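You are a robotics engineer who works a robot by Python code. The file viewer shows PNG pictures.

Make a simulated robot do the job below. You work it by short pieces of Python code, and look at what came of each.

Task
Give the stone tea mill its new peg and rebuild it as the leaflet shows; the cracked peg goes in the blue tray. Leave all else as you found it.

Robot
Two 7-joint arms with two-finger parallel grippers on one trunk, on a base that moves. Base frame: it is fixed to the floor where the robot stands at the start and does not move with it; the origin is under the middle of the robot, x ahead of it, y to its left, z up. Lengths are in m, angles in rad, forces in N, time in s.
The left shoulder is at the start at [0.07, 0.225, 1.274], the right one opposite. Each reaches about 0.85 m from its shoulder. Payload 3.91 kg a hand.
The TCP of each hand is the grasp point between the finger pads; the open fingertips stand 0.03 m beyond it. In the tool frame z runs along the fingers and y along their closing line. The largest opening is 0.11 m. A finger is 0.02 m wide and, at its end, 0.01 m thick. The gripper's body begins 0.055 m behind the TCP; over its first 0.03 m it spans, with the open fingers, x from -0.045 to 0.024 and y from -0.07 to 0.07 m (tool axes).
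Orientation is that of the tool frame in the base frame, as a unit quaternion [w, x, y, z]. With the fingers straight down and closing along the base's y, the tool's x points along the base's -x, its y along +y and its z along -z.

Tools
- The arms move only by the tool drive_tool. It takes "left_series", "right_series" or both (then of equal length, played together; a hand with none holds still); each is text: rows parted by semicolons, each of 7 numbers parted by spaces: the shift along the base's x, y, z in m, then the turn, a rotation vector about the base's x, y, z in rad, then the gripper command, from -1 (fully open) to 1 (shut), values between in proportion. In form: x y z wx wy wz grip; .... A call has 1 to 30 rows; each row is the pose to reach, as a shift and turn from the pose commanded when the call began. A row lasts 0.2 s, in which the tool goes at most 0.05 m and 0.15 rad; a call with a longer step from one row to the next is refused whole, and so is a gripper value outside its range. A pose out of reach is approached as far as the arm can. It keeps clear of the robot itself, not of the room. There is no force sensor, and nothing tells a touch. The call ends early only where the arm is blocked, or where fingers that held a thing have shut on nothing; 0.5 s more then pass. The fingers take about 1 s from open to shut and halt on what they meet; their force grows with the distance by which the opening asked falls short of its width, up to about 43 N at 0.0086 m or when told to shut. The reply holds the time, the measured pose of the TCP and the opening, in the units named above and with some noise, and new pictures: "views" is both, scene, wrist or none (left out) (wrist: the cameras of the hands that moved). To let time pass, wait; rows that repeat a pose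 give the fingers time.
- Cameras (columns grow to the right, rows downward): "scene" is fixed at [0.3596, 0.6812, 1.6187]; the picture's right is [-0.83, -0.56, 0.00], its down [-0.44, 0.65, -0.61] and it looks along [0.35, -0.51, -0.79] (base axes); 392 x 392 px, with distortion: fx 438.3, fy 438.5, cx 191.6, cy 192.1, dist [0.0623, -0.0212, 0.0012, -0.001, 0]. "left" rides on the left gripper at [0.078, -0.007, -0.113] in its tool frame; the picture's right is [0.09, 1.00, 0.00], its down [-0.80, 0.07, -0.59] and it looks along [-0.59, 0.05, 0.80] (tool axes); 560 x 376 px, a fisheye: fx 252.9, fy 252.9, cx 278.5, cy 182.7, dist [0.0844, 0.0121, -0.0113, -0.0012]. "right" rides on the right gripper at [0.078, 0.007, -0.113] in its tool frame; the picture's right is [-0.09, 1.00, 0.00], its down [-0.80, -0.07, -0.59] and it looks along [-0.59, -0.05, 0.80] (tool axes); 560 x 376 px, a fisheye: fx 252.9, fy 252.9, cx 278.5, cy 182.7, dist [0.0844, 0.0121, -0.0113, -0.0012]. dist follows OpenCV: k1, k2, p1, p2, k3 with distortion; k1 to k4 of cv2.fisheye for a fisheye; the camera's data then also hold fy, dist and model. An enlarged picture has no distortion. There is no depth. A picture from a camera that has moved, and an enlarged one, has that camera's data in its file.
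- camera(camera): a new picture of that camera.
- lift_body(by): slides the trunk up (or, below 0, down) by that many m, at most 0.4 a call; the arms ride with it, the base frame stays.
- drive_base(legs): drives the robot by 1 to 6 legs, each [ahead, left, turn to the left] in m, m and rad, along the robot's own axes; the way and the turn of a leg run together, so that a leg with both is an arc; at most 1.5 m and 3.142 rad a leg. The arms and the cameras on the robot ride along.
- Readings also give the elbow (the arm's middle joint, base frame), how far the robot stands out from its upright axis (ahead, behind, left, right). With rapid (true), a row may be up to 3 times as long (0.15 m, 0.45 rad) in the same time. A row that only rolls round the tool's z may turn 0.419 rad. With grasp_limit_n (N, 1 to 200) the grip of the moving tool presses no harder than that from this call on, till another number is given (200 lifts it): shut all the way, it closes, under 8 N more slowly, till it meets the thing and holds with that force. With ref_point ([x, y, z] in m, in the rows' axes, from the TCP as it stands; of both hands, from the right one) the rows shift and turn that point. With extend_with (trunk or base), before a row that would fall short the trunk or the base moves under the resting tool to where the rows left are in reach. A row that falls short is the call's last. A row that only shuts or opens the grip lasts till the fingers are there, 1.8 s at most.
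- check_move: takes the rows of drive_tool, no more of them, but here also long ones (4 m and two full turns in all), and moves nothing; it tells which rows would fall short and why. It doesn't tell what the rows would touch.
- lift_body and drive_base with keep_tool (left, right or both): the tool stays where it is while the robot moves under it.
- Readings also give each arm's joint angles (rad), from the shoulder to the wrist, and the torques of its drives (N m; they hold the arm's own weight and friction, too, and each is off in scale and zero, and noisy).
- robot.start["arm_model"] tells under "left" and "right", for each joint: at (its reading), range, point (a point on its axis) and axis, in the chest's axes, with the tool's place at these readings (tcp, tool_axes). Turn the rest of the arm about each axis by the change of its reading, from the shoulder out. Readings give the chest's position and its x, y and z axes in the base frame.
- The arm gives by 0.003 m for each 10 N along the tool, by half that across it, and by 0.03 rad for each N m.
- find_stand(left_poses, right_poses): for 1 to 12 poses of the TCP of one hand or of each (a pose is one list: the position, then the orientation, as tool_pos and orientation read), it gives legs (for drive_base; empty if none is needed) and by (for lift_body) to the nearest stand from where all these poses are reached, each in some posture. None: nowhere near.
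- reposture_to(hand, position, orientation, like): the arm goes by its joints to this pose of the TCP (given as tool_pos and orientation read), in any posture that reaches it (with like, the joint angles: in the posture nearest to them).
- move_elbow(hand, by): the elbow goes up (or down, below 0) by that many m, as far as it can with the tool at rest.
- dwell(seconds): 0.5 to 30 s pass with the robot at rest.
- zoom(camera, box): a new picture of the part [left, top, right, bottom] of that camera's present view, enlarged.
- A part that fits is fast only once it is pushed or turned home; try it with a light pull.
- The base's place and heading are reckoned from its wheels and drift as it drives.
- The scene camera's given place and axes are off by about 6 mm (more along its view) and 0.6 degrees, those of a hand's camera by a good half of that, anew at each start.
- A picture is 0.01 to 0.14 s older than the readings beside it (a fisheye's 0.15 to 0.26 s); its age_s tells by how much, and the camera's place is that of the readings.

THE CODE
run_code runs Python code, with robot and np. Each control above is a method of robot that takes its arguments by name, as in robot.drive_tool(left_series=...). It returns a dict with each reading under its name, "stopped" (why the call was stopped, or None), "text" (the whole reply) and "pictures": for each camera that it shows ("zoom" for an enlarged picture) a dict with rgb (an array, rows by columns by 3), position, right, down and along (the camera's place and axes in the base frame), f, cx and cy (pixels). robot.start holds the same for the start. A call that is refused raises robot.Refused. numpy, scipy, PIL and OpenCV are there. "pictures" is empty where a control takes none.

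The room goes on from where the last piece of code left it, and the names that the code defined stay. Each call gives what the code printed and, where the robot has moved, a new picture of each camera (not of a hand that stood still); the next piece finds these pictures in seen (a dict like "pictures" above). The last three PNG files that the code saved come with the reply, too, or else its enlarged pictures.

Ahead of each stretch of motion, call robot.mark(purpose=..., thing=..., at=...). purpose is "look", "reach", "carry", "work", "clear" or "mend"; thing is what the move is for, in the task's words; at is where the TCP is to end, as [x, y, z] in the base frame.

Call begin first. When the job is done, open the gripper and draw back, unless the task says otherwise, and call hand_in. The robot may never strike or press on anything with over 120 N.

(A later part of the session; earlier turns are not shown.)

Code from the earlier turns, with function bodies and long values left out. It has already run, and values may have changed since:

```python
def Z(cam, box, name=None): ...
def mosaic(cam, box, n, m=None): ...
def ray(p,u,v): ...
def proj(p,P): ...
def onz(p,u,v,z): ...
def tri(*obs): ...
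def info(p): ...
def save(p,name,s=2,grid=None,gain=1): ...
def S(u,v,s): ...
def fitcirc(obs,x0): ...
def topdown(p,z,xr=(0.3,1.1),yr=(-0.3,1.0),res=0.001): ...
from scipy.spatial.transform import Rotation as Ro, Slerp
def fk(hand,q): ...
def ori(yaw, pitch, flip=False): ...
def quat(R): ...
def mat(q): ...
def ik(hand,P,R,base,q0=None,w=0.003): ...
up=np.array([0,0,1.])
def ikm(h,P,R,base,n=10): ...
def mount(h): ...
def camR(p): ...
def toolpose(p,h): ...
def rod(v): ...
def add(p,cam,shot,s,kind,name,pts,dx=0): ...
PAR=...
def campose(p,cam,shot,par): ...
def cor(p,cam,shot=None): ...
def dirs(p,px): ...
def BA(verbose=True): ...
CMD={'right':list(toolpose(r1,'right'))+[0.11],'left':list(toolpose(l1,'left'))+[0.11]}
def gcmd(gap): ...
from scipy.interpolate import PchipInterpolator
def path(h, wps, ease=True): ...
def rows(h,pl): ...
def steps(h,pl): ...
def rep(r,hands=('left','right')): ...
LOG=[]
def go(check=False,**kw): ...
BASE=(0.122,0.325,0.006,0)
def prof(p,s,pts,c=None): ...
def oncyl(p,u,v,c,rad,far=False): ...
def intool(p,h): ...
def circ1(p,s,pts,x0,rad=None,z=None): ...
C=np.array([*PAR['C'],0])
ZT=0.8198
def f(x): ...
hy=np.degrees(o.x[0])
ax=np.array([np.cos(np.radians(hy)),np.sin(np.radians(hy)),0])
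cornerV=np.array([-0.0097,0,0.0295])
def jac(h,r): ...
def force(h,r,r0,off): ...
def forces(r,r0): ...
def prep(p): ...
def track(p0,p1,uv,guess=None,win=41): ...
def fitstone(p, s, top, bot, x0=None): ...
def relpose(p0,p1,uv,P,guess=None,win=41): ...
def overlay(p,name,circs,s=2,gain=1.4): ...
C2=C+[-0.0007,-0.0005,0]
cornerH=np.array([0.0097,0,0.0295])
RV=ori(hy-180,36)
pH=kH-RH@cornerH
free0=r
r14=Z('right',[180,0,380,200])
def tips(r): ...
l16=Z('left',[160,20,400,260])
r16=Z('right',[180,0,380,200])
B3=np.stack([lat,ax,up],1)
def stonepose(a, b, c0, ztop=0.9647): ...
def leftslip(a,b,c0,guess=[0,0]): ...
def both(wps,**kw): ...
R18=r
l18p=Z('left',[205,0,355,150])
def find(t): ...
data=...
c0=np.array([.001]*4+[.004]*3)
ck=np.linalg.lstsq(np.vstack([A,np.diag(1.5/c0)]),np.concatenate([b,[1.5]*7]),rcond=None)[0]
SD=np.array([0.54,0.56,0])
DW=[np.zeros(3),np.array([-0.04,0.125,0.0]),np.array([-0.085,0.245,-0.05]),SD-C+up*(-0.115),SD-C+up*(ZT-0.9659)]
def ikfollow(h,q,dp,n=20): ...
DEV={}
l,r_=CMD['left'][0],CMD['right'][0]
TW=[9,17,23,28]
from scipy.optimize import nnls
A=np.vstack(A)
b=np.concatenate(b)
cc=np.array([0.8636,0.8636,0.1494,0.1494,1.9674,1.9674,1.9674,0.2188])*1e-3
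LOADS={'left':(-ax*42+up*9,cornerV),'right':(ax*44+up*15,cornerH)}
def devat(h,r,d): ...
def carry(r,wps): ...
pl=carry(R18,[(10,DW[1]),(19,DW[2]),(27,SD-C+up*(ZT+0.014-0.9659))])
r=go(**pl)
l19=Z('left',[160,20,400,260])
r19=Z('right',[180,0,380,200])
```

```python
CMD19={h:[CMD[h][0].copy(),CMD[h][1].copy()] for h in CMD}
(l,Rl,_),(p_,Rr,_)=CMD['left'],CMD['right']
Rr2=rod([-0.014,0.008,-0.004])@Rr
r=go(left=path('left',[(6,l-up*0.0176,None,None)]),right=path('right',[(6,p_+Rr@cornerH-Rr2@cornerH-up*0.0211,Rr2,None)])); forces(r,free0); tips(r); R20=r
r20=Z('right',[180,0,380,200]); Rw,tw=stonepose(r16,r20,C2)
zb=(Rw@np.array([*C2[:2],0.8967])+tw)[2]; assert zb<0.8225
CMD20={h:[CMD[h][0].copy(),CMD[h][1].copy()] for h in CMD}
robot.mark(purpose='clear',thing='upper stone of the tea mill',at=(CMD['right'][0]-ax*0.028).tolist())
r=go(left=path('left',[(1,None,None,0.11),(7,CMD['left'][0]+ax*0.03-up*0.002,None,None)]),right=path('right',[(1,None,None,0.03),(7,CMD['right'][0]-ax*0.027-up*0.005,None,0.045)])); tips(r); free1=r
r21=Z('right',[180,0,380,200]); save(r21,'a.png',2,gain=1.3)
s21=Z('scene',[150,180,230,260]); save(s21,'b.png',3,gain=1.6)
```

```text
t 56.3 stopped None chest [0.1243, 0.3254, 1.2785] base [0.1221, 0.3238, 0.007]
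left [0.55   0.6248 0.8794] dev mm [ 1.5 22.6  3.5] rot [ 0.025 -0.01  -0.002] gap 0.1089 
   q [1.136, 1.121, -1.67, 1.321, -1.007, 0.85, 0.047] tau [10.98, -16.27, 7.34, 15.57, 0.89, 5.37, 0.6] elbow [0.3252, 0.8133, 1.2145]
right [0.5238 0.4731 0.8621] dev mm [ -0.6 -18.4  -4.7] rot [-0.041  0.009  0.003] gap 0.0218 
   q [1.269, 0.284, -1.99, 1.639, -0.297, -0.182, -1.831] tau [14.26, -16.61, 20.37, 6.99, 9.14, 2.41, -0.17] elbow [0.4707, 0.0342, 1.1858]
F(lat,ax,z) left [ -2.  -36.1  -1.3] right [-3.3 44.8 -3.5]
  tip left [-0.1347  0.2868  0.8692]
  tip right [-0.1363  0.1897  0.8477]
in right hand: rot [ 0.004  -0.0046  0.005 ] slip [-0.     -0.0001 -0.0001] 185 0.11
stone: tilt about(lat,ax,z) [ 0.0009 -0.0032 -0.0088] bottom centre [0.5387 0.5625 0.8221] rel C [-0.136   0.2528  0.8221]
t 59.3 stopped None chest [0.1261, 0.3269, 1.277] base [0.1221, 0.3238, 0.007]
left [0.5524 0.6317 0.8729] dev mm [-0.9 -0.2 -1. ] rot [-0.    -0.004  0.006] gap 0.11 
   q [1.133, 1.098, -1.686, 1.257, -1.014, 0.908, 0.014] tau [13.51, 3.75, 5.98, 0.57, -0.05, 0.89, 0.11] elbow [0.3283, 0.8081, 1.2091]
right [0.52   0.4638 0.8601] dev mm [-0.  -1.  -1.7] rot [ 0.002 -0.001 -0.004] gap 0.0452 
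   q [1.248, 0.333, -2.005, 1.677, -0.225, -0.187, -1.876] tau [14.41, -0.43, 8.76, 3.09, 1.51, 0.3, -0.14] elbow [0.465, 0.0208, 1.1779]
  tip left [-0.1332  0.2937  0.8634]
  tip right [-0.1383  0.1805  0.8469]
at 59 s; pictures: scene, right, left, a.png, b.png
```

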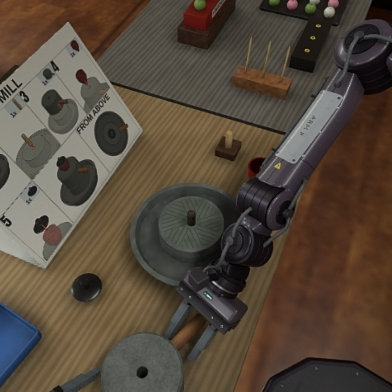

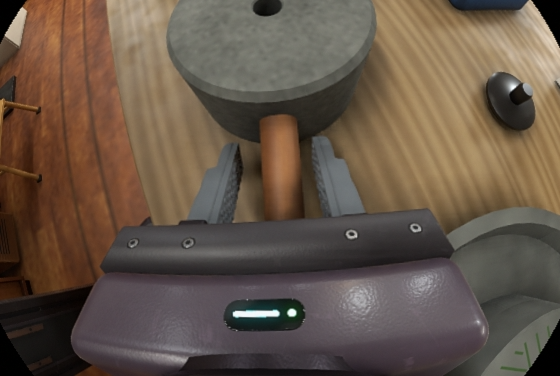

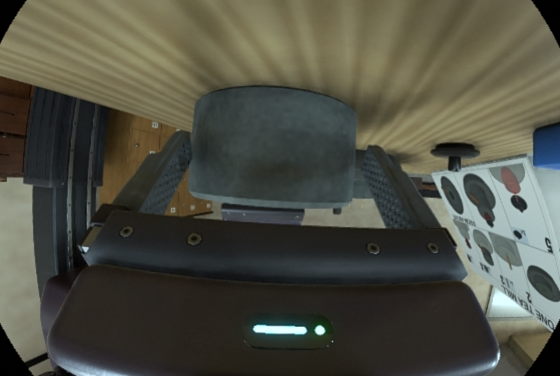

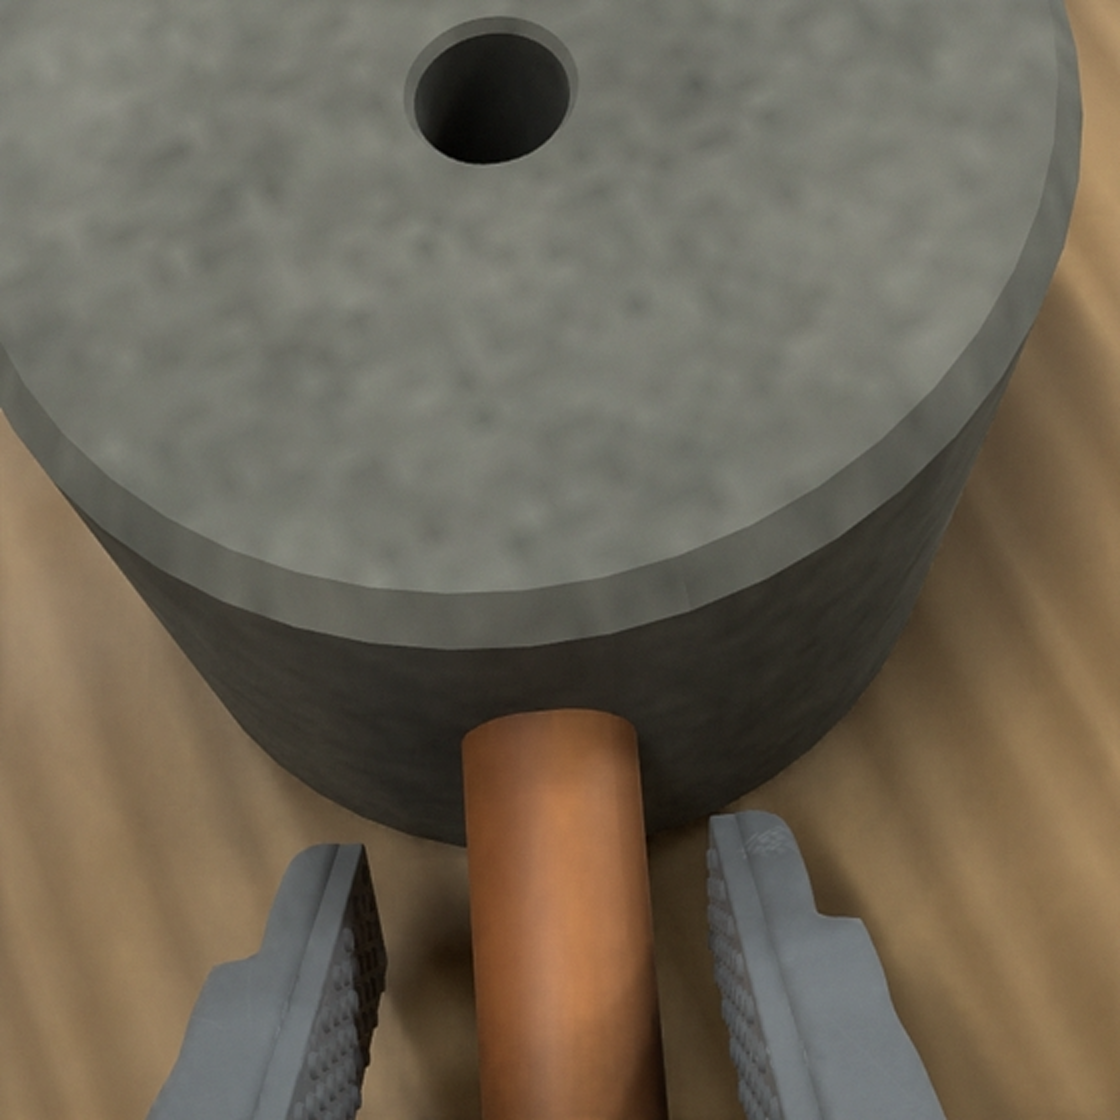

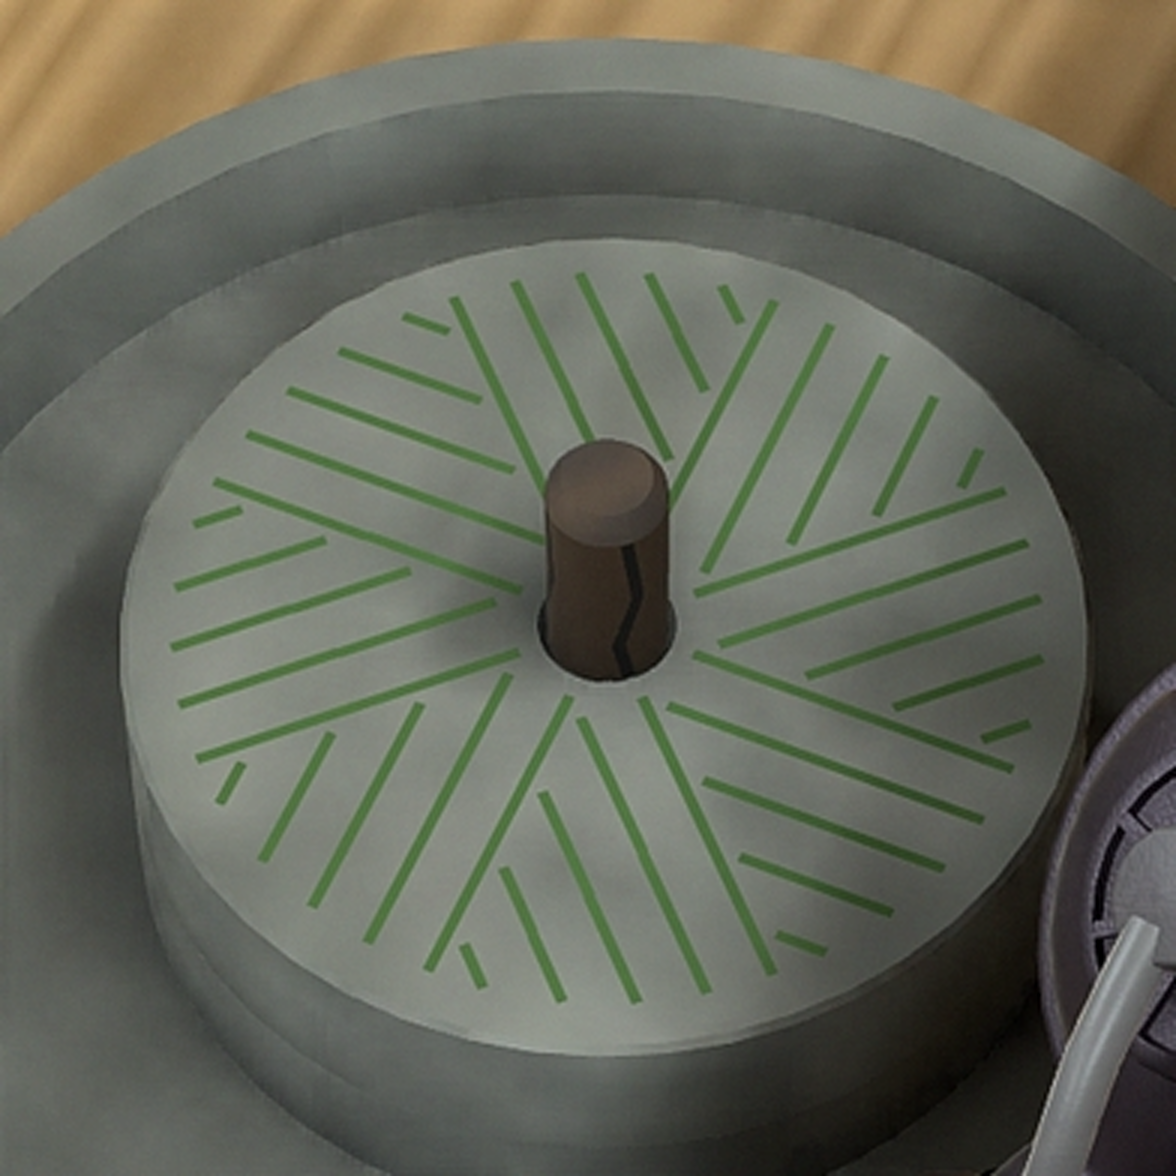

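```python
s21c=cor(s21,'scene'); prof(s21c,3,[(606,476),(607,627),(537,627),(677,627)])
oldtop_px=(606,476)
Rw,tw=stonepose(r14,r21,C2)
SDP={h:[CMD[h][0].copy(),CMD[h][1].copy()] for h in CMD}
TR=np.array([0.797,0.685,0])
ql=np.array(free1['left_joint angles'])
for yaw in(-90,-110,-70):
  for pit in(85,100,115):
    s=''
    for lean in(0,15,30):
        R=rod([0,0,np.radians(yaw+90)])@rod([0,-np.radians(lean),0])@ori(-90,pit); P=TR+[-0.01,0,0.84]-R[:,2]*0.022
        q,e,mg,el=ik('left',P,R,BASE,ql); s+='  | %s e%.3f m%.2f'%(q.round(1),e,mg)
    print(yaw,pit,s)
print(ik('left',C+up*0.925,ori(-90,30),BASE,ql))
qr=np.array(free1['right_joint angles'])
for yaw,pit in[(80,90),(80,75),(40,75),(20,70)]:
    print(yaw,pit,ik('right',[.703,.03,.89],ori(yaw,pit,1),BASE,qr)[:3],ik('right',C+up*.95,ori(yaw,pit,1),BASE,qr)[:3])
```

```text
(606, 476) r -0.0003 z 0.9292
(607, 627) r -0.0004 z 0.8941
(537, 627) r 0.0089 z 0.8944
(677, 627) r -0.0096 z 0.8943
in right hand: rot [-0.0063 -0.0135 -0.003 ] slip [0.0031 0.0026 0.0008] 64 0.17
stone: tilt about(lat,ax,z) [ 0.0015  0.0017 -0.0185] bottom centre [0.5384 0.5604 0.8227] rel C [-0.1359  0.2507  0.8227]
-90 85   | [ 1.4  0.2 -2.6  0.2 -0.8  1.   0.5] e0.013 m0.00  | [ 1.3  0.6 -1.7  0.7 -1.   0.1  0.1] e0.000 m0.50  | [ 1.1  0.9 -1.4  1.1 -0.7 -0.1  0.1] e0.000 m0.77
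-90 100   | [ 1.4  0.1 -2.6  0.2 -1.   0.7  0.5] e0.014 m0.00  | [ 1.3  0.5 -1.6  0.7 -1.  -0.2  0.2] e0.000 m0.43  | [ 1.1  0.8 -1.4  1.1 -0.7 -0.5  0.2] e0.000 m0.72
-90 115   | [ 1.3  0.  -2.6  0.2 -1.1  0.5  0.5] e0.021 m0.00  | [ 1.2  0.4 -1.5  0.7 -1.1 -0.6  0.2] e0.000 m0.37  | [ 1.1  0.6 -1.4  1.1 -0.8 -0.8  0.3] e0.000 m0.63
-110 85   | [ 1.4  0.2 -2.6  0.2 -0.8  1.   0.2] e0.019 m0.00  | [ 1.4  0.5 -1.9  0.5 -0.9  0.4 -0.2] e0.000 m0.49  | [ 1.2  0.8 -1.5  0.9 -0.7  0.1 -0.3] e0.000 m0.73
-110 100   | [ 1.4  0.2 -2.6  0.3 -0.9  0.7  0.2] e0.002 m0.00  | [ 1.3  0.6 -1.6  0.8 -1.  -0.1 -0.1] e0.000 m0.50  | [ 1.1  0.9 -1.5  1.1 -0.7 -0.3 -0.2] e0.000 m0.80
-110 115   | [ 1.1  0.3 -0.9  0.5 -1.  -1.  -0.6] e0.000 m0.43  | [ 1.2  0.6 -1.6  1.  -1.  -0.5 -0.1] e0.000 m0.51  | [ 1.1  0.8 -1.5  1.2 -0.6 -0.6 -0.1] e0.000 m0.86
-70 85   | [ 1.4  0.2 -2.6  0.2 -0.8  0.9  0.9] e0.007 m0.00  | [ 1.3  0.6 -1.6  0.7 -1.  -0.   0.5] e0.000 m0.48  | [ 1.1  0.8 -1.4  1.1 -0.7 -0.4  0.4] e0.000 m0.73
-70 100   | [ 1.4  0.1 -2.6  0.3 -1.   0.7  0.8] e0.026 m0.00  | [ 1.3  0.4 -1.7  0.5 -1.1 -0.2  0.5] e0.000 m0.35  | [ 1.1  0.6 -1.4  1.  -0.9 -0.7  0.5] e0.000 m0.56
-70 115   | [ 1.4  0.1 -2.6  0.2 -1.2  0.5  0.8] e0.050 m0.00  | [ 1.   0.3 -0.7  0.5 -0.8 -1.3 -0.2] e0.000 m0.44  | [ 1.1  0.4 -1.2  0.8 -1.  -1.   0.4] e0.000 m0.50
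(array([ 0.9781,  0.5688, -1.3433,  1.4057, -0.7042,  0.3671,  0.6904]), np.float64(4.041117127037344e-06), np.float64(0.7619232168200937), array([0.4112, 0.6968, 1.1335]))
80 90 (array([ 1.6094,  0.5906, -2.1328,  1.1219, -1.0913,  0.2548, -2.3768]), np.float64(3.270795778858343e-05), np.float64(0.3747940113090087)) (array([ 1.7833,  0.169 , -2.1012,  1.4331, -1.1094,  0.2752, -1.6896]), np.float64(2.6984286638837656e-05), np.float64(0.3567136751299802))
80 75 (array([ 1.5626,  0.7388, -2.0528,  1.1489, -0.9544,  0.3944, -2.4585]), np.float64(2.91782937635264e-05), np.float64(0.5116818571132512)) (array([ 1.6555,  0.4343, -1.9245,  1.5722, -0.9998,  0.1408, -1.7967]), np.float64(1.3725450341108185e-05), np.float64(0.4663096840676034))
40 75 (array([ 1.4189,  0.8711, -1.7772,  1.3226, -0.9828,  0.0431, -1.8007]), np.float64(1.4482636356106923e-05), np.float64(0.48323737100857145)) (array([ 1.6425,  0.4262, -1.8966,  1.6615, -1.0477, -0.0934, -1.0385]), np.float64(1.7612762822641025e-05), np.float64(0.4183506649534201))
20 70 (array([ 1.3033,  0.9521, -1.6351,  1.4497, -0.9241, -0.1606, -1.4782]), np.float64(1.1194185296017628e-05), np.float64(0.54193632588546)) (array([ 1.6267,  0.421 , -1.8886,  1.7287, -1.0679, -0.2765, -0.6418]), np.float64(2.272540979433256e-05), np.float64(0.39814128872216803))
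at 59 s; pictures: none, as the robot has not moved
```

```python
RLo=ori(-90,33); Gw=C+up*0.916
pOld=C+np.array([0,-0.010,0])+up*0.911-0.0295*RLo[:,2]; Gt=RLo.T@(Gw-pOld)
NP=PAR['p_top'].copy(); RN=ori(80,90,1); pNew=NP+up*0.0015
pl,pr=CMD['left'][0],CMD['right'][0]
L=path('left',[(5,pl+ax*0.008+up*0.075,None,None),(16,pOld-0.055*RLo[:,2]+up*0.004,RLo,0.04),(22,pOld,None,None)])
R_=path('right',[(4,pr-ax*0.02+up*0.085,ori(hy,50,1),None),(10,[0.57,0.24,1.0],ori(80,72,1),None),(17,pNew+up*0.06,RN,0.04),(22,pNew,None,None)])
print(steps('left',L),steps('right',R_))
print(robot.check_move(left_series=rows('left',L),right_series=rows('right',R_))['text'])
robot.mark(purpose='reach',thing='cracked peg',at=pOld.tolist())
r=go(left=L,right=R_); free2=r
l22=Z('left',[215,80,345,210]); save(l22,'a.png',2,gain=1.5)
r22=Z('right',[215,90,345,220]); save(r22,'b.png',2,gain=1.3)
s22=Z('scene',[198,112,258,172]); save(s22,'c.png',2.5,gain=1.5)
```

```text
(np.float64(0.03782085826220591), 0.022307738969232414) (np.float64(0.047808828867180075), 0.07346465897086209)
every row is in reach
t 64.9 stopped None chest [0.1281, 0.324, 1.2778] base [0.1221, 0.3238, 0.007]
left [0.6314 0.3055 0.9269] dev mm [-0.8 -0.4 -0.2] rot [ 0.001 -0.002  0.003] gap 0.04 
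   q [1.052, 0.627, -1.435, 1.471, -0.667, 0.354, 0.75] tau [17.16, 0.44, 7.66, 3.43, 0.99, 0.7, -0.01] elbow [0.4105, 0.71, 1.1542]
right [0.7018 0.0302 0.8865] dev mm [-1.3  0.2  1.3] rot [ 0.003 -0.     0.   ] gap 0.0393 
   q [1.635, 0.59, -2.194, 1.157, -1.038, 0.272, -2.337] tau [18.91, 0.75, 6.37, -2.69, -0.12, 0.03, -0.16] elbow [0.452, -0.052, 1.2832]
at 65 s; pictures: scene, right, left, a.png, b.png, c.png
```

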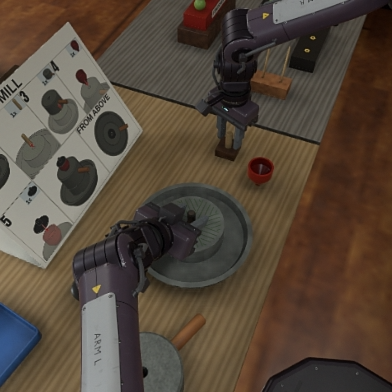

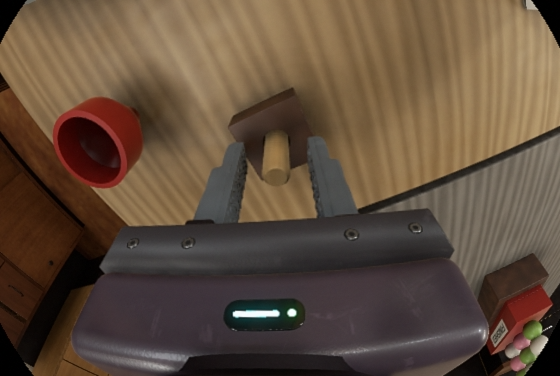

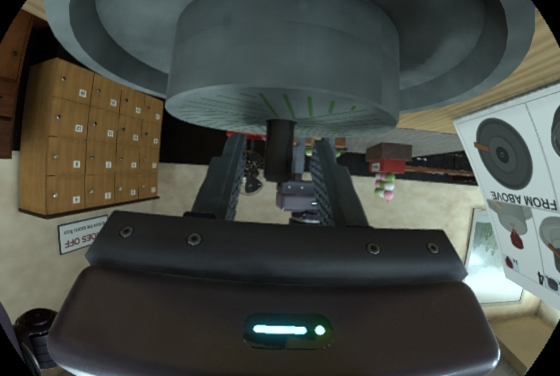

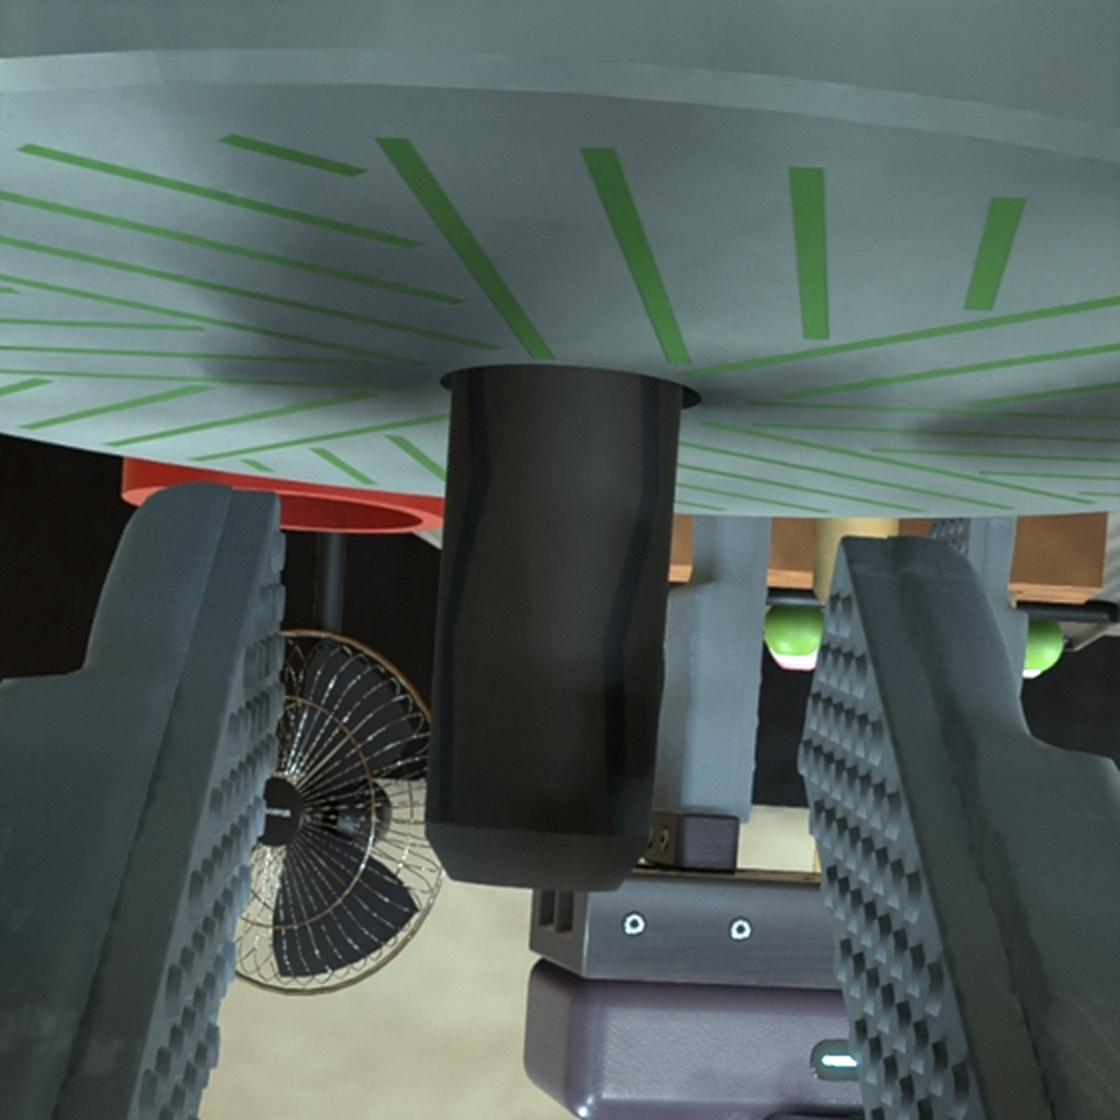

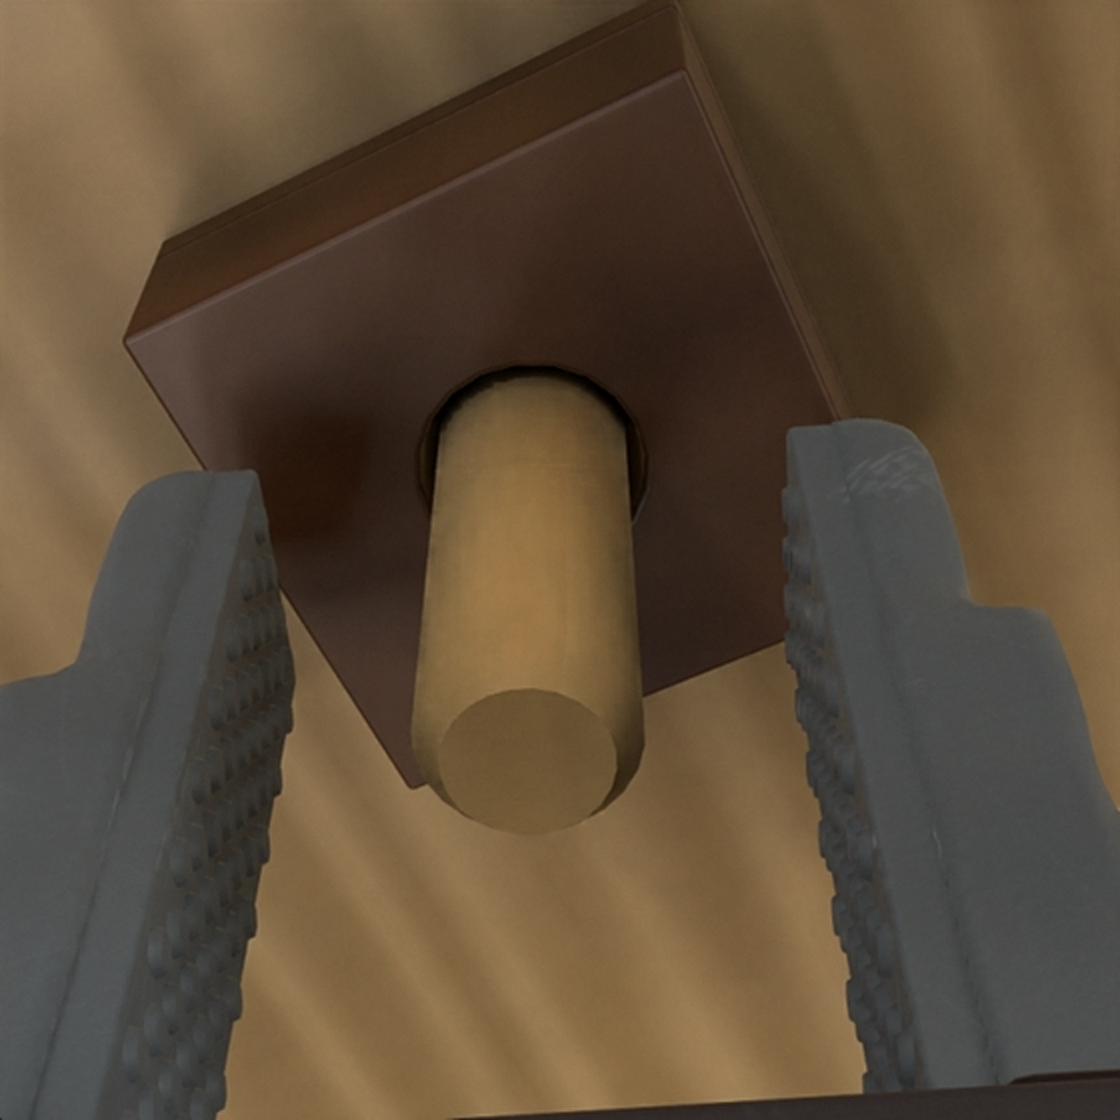

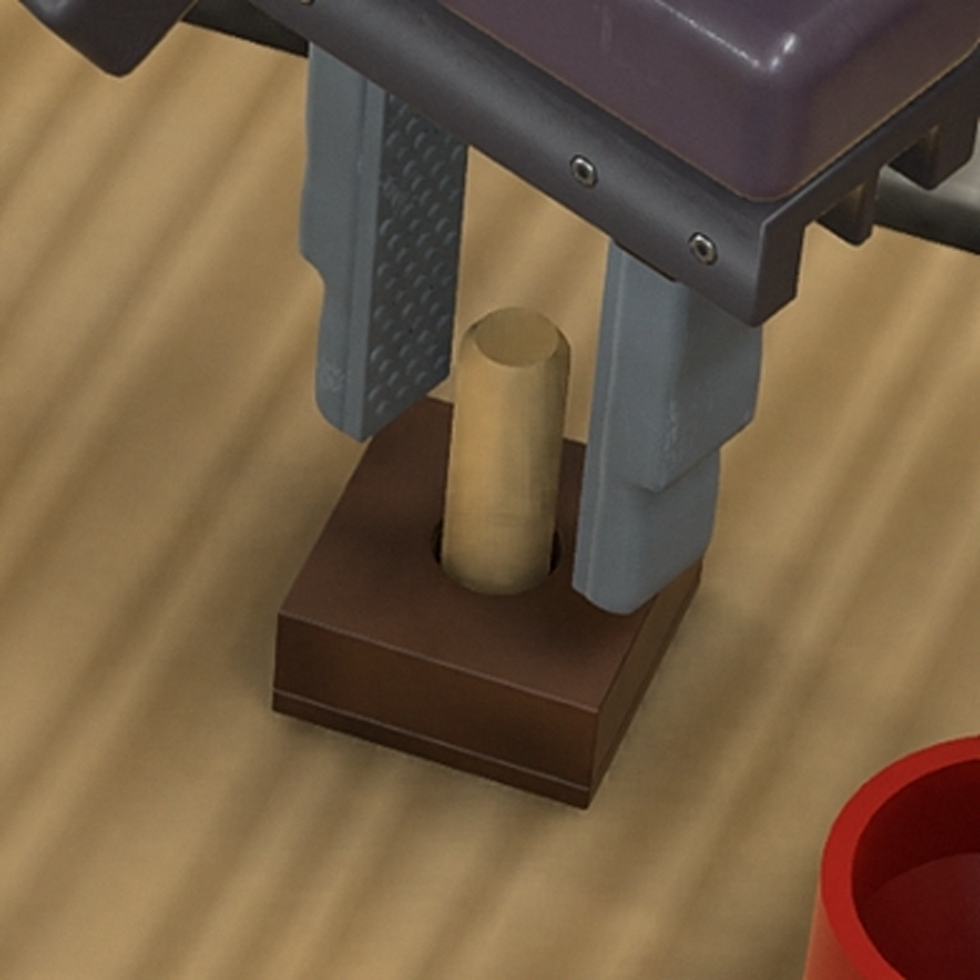

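```python
prof(cor(l22,'left'),2,[(448,877),(622,888),(440,381),(701,398)])
r=go(left=path('left',[(1,None,None,0.0)]),right=path('right',[(1,None,None,0.0)]),grasp_limit_n=32); g2=r
robot.mark(purpose='work',thing='cracked peg',at=(pOld+up*0.045).tolist())
r=go(left=path('left',[(2,pOld+up*0.004,None,None)]))
print(force('left',r,g2,[0,0,.02]))
l23=Z('left',[215,80,345,210]); save(l23,'a.png',2,gain=1.5)
r23=Z('right',[215,90,345,220]); save(r23,'b.png',2,gain=1.3)
```

```text
(448, 877) r -0.0062 z 0.9305
(622, 888) r 0.0063 z 0.9305
(440, 381) r -0.0091 z 0.8956
(701, 398) r 0.0094 z 0.8955
t 66.8 stopped None chest [0.1283, 0.3239, 1.2777] base [0.1221, 0.3238, 0.007]
left [0.6315 0.3055 0.9271] dev mm [-0.7 -0.4  0. ] rot [-0.004 -0.006  0.005] gap 0.0146 
   q [1.051, 0.628, -1.433, 1.473, -0.665, 0.353, 0.749] tau [17.18, -0.25, 7.31, 3.47, 1.02, 0.68, 0.04] elbow [0.4105, 0.71, 1.1542]
right [0.7016 0.0305 0.8863] dev mm [-1.5  0.5  1.1] rot [-0.003  0.     0.003] gap 0.0151 
   q [1.635, 0.586, -2.194, 1.159, -1.04, 0.269, -2.334] tau [18.54, 0.32, 6.47, -2.14, -0.01, 0.04, -0.13] elbow [0.452, -0.052, 1.2832]
t 67.5 stopped None chest [0.1282, 0.3239, 1.2777] base [0.1221, 0.3238, 0.007]
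left [0.6326 0.3052 0.9302] dev mm [ 0.4 -0.7 -0.9] rot [-0.003 -0.006  0.003] gap 0.0146 
   q [1.054, 0.63, -1.431, 1.478, -0.67, 0.353, 0.752] tau [17.65, 0.22, 7.46, 3.26, 1.06, 0.66, 0.06] elbow [0.4128, 0.7111, 1.1538]
[0.  0.9 0.6]
at 68 s; pictures: scene, right, left, a.png, b.png
```

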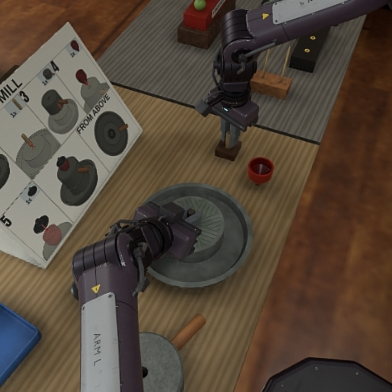

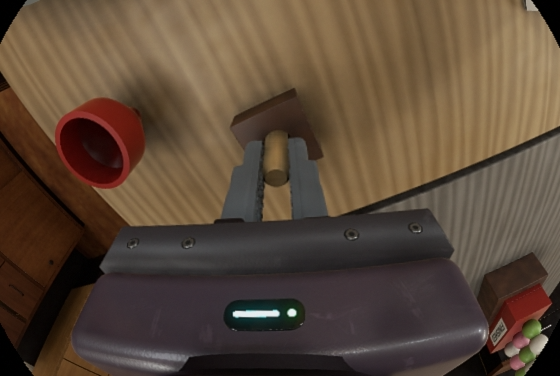

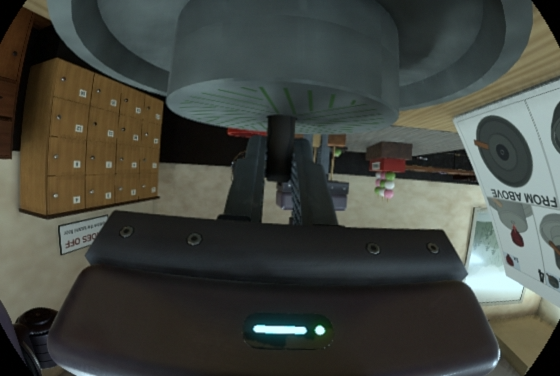

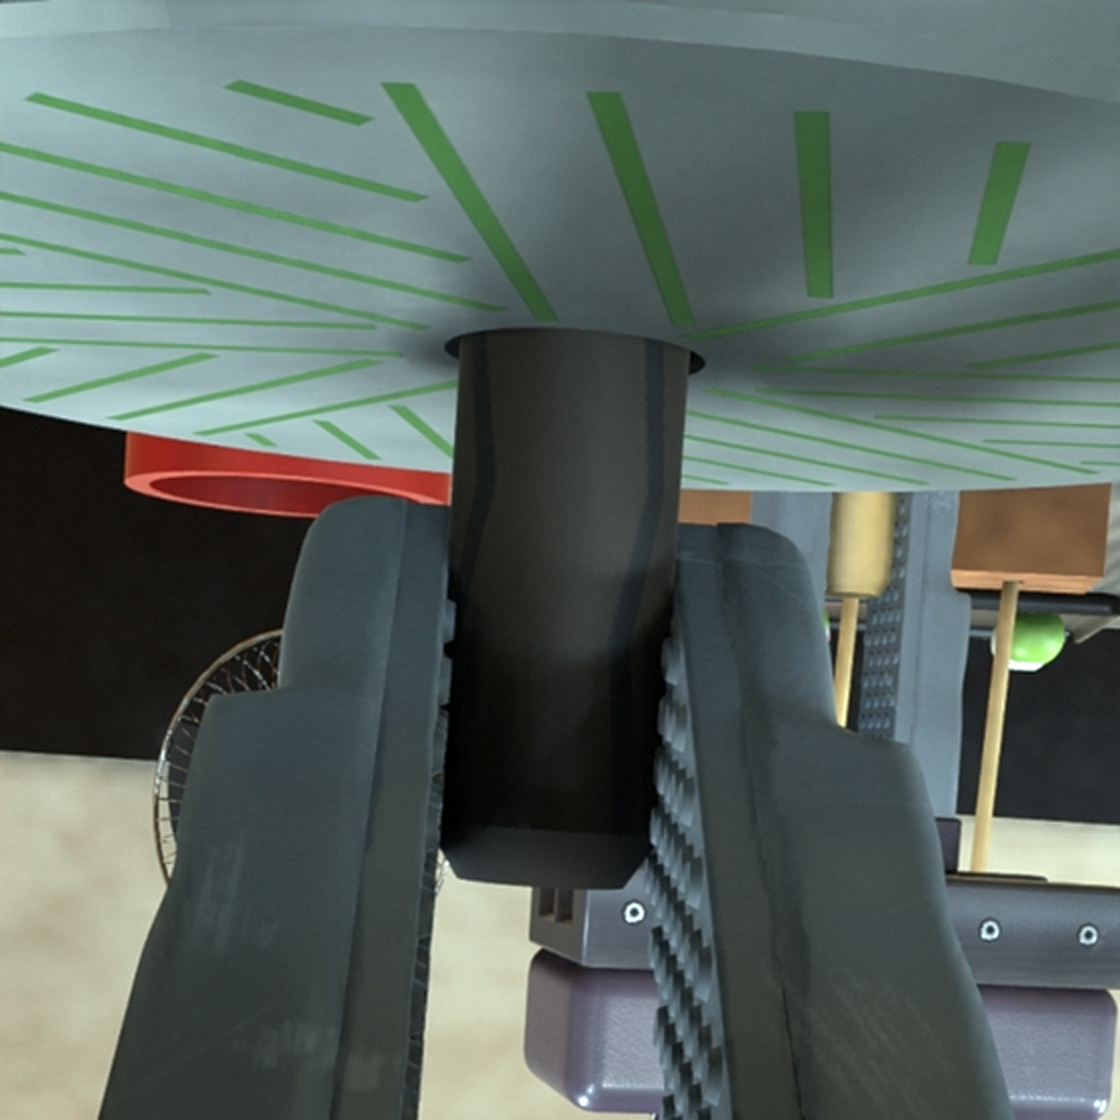

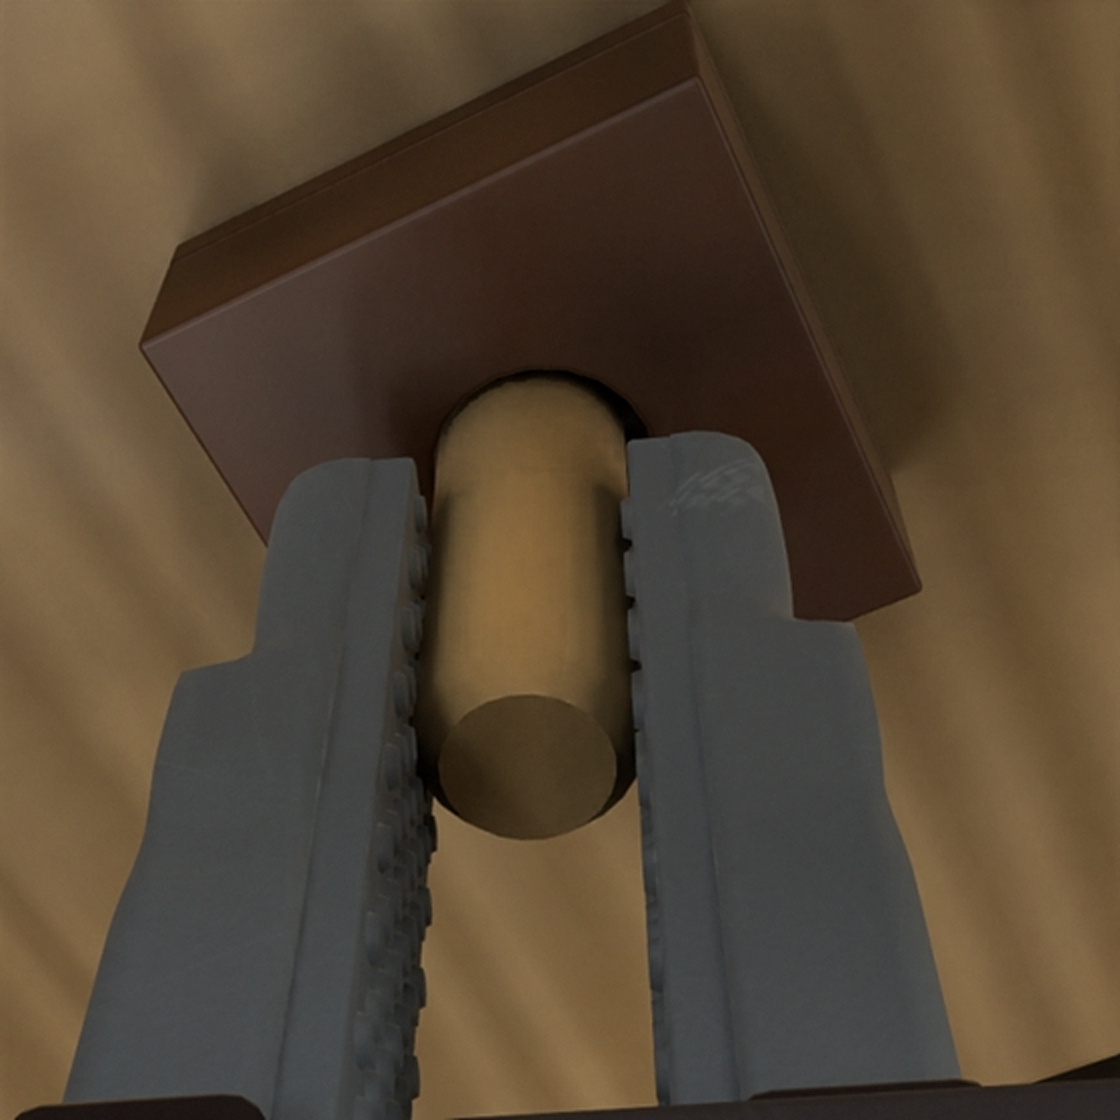

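```python
RT=rod([0,0,np.radians(-8)])@rod([0,-np.radians(22),0])@ori(-90,110)
GT=np.array([0.795,0.665,0.8455]); pT=GT-RT@Gt
sl_=Slerp([0,1],Ro.from_matrix([RLo,RT]))
L=path('left',[(5,pOld+up*0.045,None,None),(21,pT+up*0.05,RT,None),(26,pT,None,None)])
L=[(p,sl_(np.clip((i+1-5)/16,0,1)).as_matrix(),g) for i,(p,_,g) in enumerate(L)]
RI=ori(70,90,1); pI=C+up*0.9665
R_=path('right',[(5,pNew+up*0.04,None,None),(9,pNew+[-0.004,0.02,0.095],None,None),(22,pI+up*0.015,RI,None),(26,pI,None,None)])
print(steps('left',L),steps('right',R_))
t=robot.check_move(left_series=rows('left',L),right_series=rows('right',R_))['text']; print(t); assert 'every row' in t
robot.mark(purpose='carry',thing='cracked peg',at=pT.tolist())
r=go(left=L,right=R_); free3=r
l24=Z('left',[170,20,390,240]); save(l24,'a.png',2,gain=1.5)
r24=Z('right',[215,70,345,200]); save(r24,'b.png',2,gain=1.3)
s24=Z('scene',[167,190,217,240]); save(s24,'c.png',2.5,gain=1.5)
```

```text
(np.float64(0.0362080003414366), 0.08558057631204459) (np.float64(0.02701427866530623), 0.020098693707536)
every row is in reach
t 73.9 stopped None chest [0.1276, 0.3252, 1.2758] base [0.1221, 0.3238, 0.007]
left [0.7872 0.6574 0.86  ] dev mm [-0.5 -1.1 -1.1] rot [-0.001 -0.004 -0.004] gap 0.0146 
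   q [1.4, 0.571, -1.923, 1.025, -0.878, -0.367, 0.391] tau [20.69, -0.16, 5.33, -0.95, 0.31, -0.41, 0.08] elbow [0.4467, 0.6968, 1.2261]
right [0.6322 0.2911 0.9667] dev mm [-0.  -0.   0.2] rot [ 0.003 -0.    -0.001] gap 0.0151 
   q [1.758, 0.223, -1.984, 1.463, -1.213, 0.215, -1.548] tau [18.26, 1.28, 7.69, -2.06, -0.13, 0.02, -0.2] elbow [0.4861, 0.0515, 1.3227]
at 74 s; pictures: scene, right, left, a.png, b.png, c.png
```

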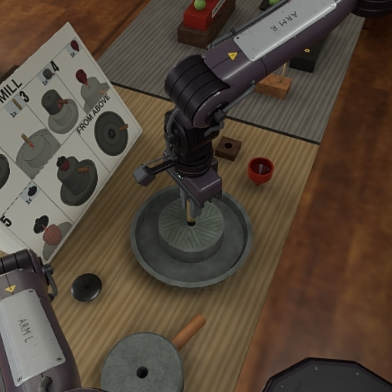

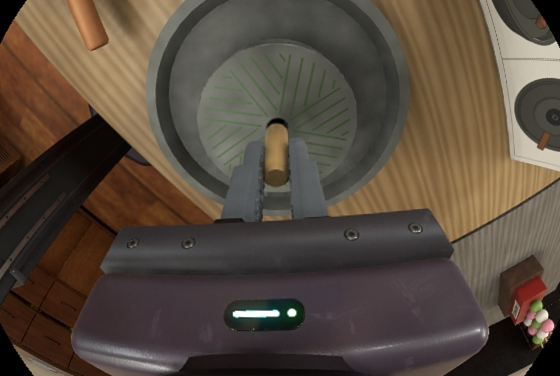

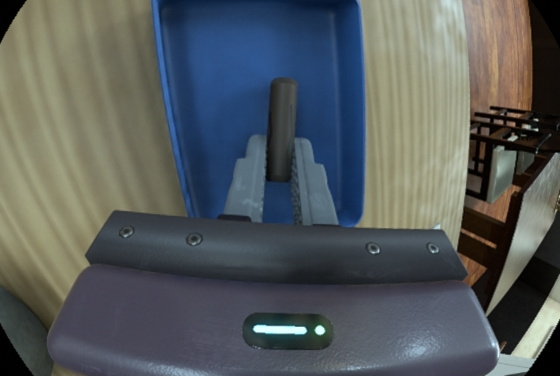

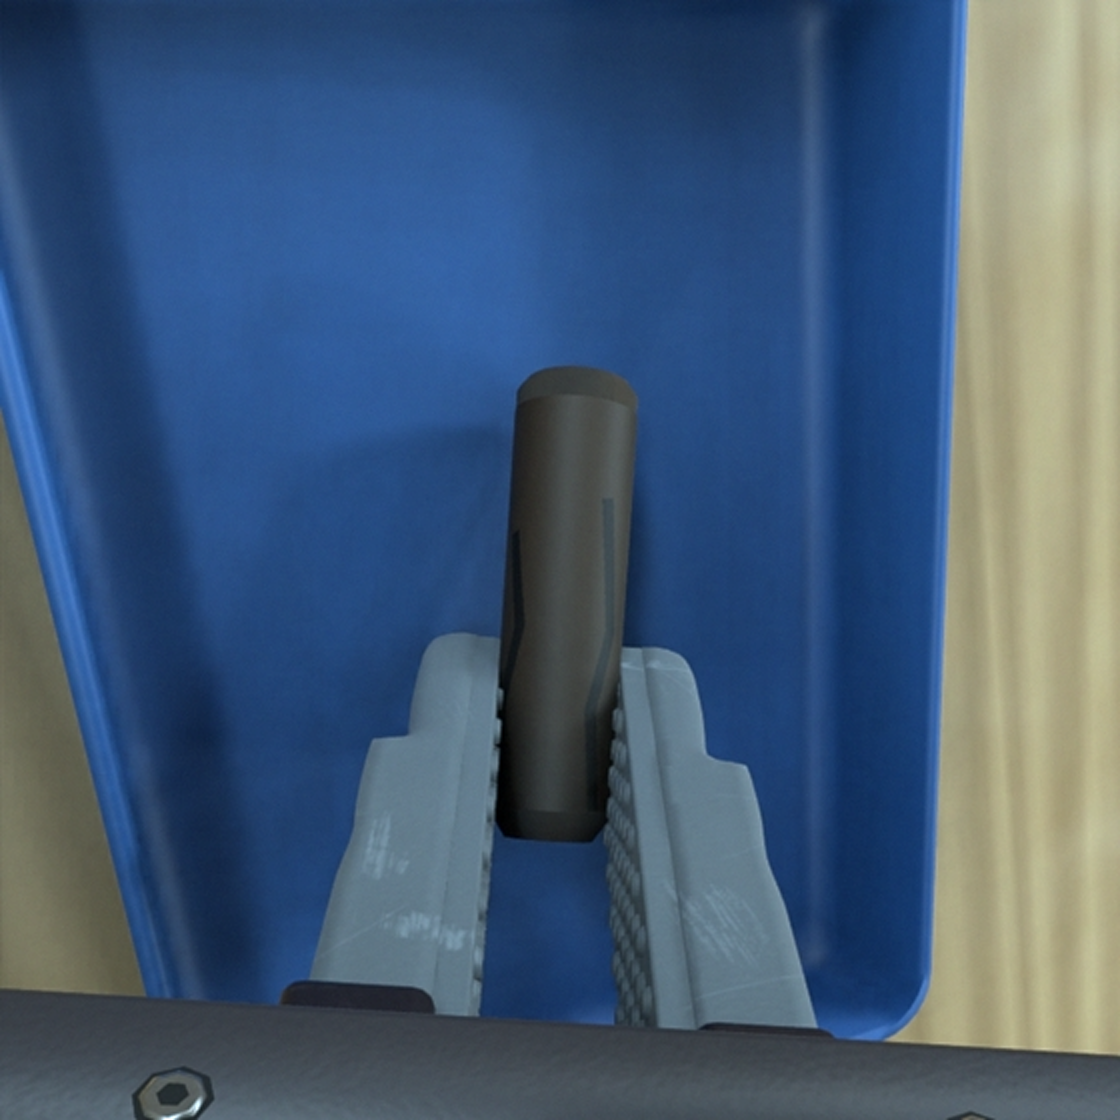

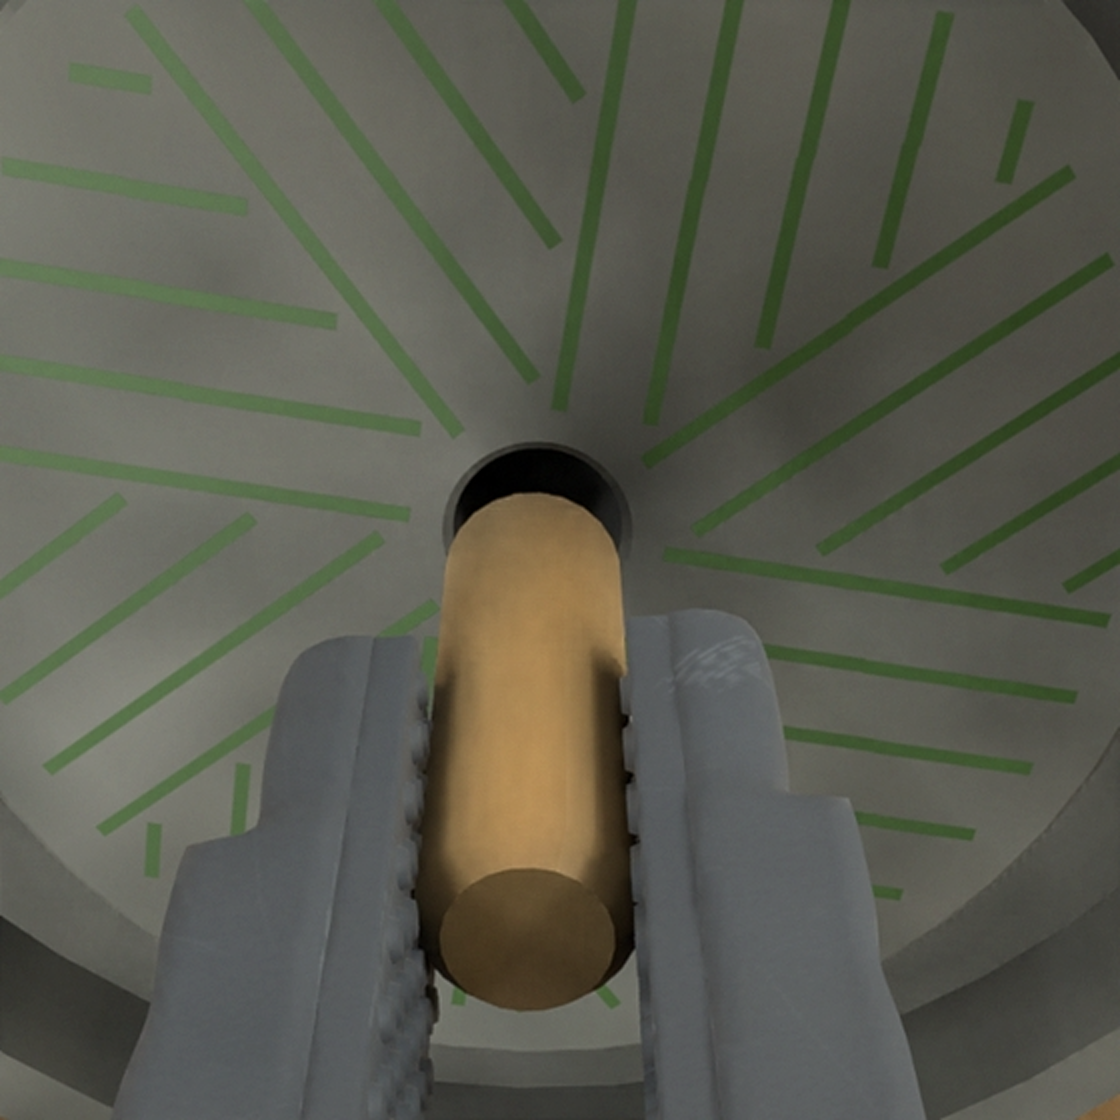

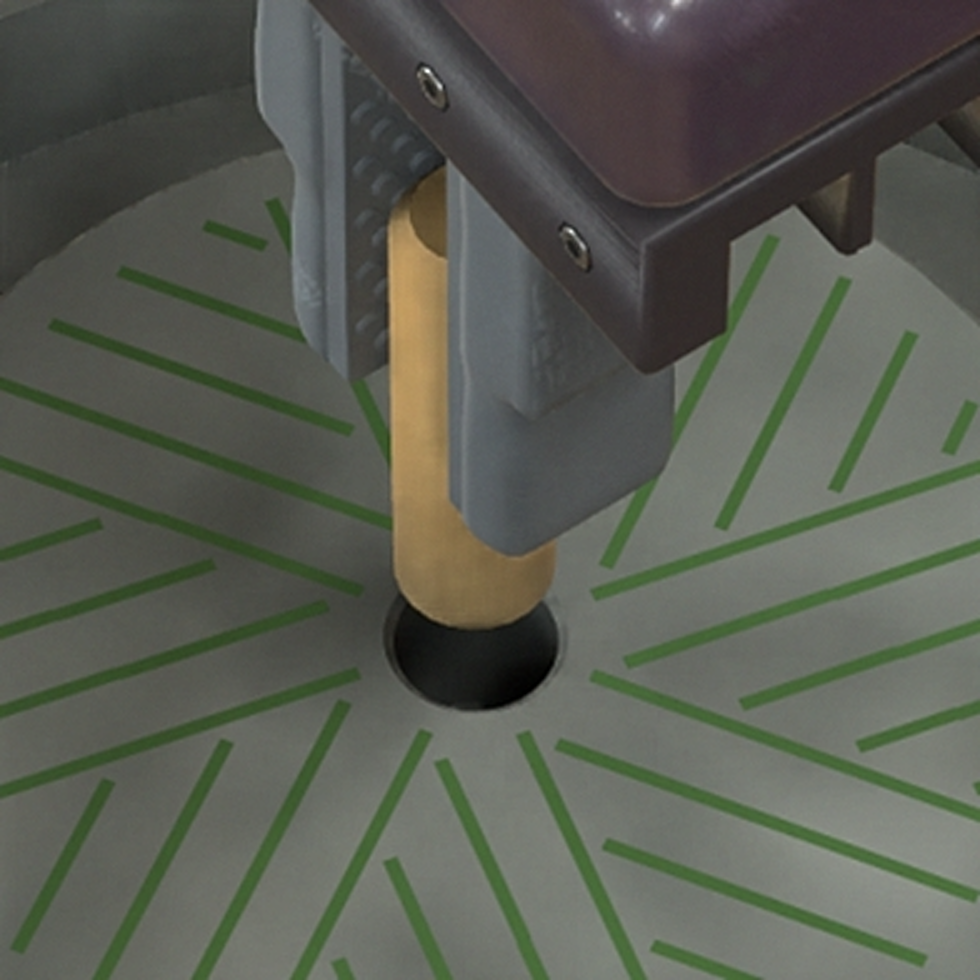

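```python
robot.mark(purpose='clear',thing='cracked peg',at=(pT+up*0.08).tolist())
r=go(left=path('left',[(1,None,None,0.03)]))
pW=np.array([0.70,0.66,0.965]); RW=Slerp([0,1],Ro.from_matrix([RT,RV]))(0.6).as_matrix()
L=path('left',[(4,pT-RT[:,2]*0.03+up*0.03,None,0.035),(11,pW,RW,0.09)])
R_=path('right',[(11,C+up*0.928,None,None)])
print(steps('left',L))
if steps('left',L)[1]>0.145:
    s2=Slerp([0,1],Ro.from_matrix([RT,RW])); L=[(p,s2(np.clip((i+1-3)/8,0,1)).as_matrix(),g) for i,(p,_,g) in enumerate(L)]
robot.mark(purpose='work',thing='new peg',at=(C+up*0.932).tolist())
r=go(left=L,right=R_); print(force('right',r,free3,[0,0,.06]))
r25=Z('right',[215,70,345,200]); save(r25,'b.png',2,gain=1.3)
s25=Z('scene',[167,190,217,240]); save(s25,'c.png',2.5,gain=1.5)
```

```text
t 74.7 stopped None chest [0.1274, 0.3252, 1.2758] base [0.1221, 0.3238, 0.007]
left [0.7878 0.6571 0.8635] dev mm [ 0.1 -1.4  2.4] rot [-0.003 -0.004 -0.005] gap 0.0293 
   q [1.401, 0.569, -1.922, 1.021, -0.88, -0.363, 0.389] tau [18.45, 0.84, 4.43, -0.32, -0.02, -0.26, 0.09] elbow [0.4491, 0.6966, 1.2244]
(np.float64(0.01932130529765735), 0.17158725206143827)
t 77.2 stopped None chest [0.1273, 0.327, 1.2787] base [0.1221, 0.3238, 0.007]
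left [0.7005 0.6597 0.9659] dev mm [ 0.5 -0.3  0.9] rot [-0.006 -0.007  0.008] gap 0.0894 
   q [1.506, 0.948, -1.7, 1.169, -1.162, 0.449, 0.161] tau [17.31, -0.59, 7.05, -0.03, 0.24, 0.46, 0.01] elbow [0.3808, 0.7834, 1.2646]
right [0.6324 0.2911 0.9301] dev mm [ 0.2 -0.   2.1] rot [ 0.003 -0.    -0.001] gap 0.0151 
   q [1.686, 0.202, -2.021, 1.414, -1.159, 0.171, -1.564] tau [16.13, 1.23, 6.69, -1.21, 0.07, 0.01, -0.22] elbow [0.4878, 0.0607, 1.3021]
[-0.1  0.6 -5. ]
at 77 s; pictures: scene, right, left, b.png, c.png
```

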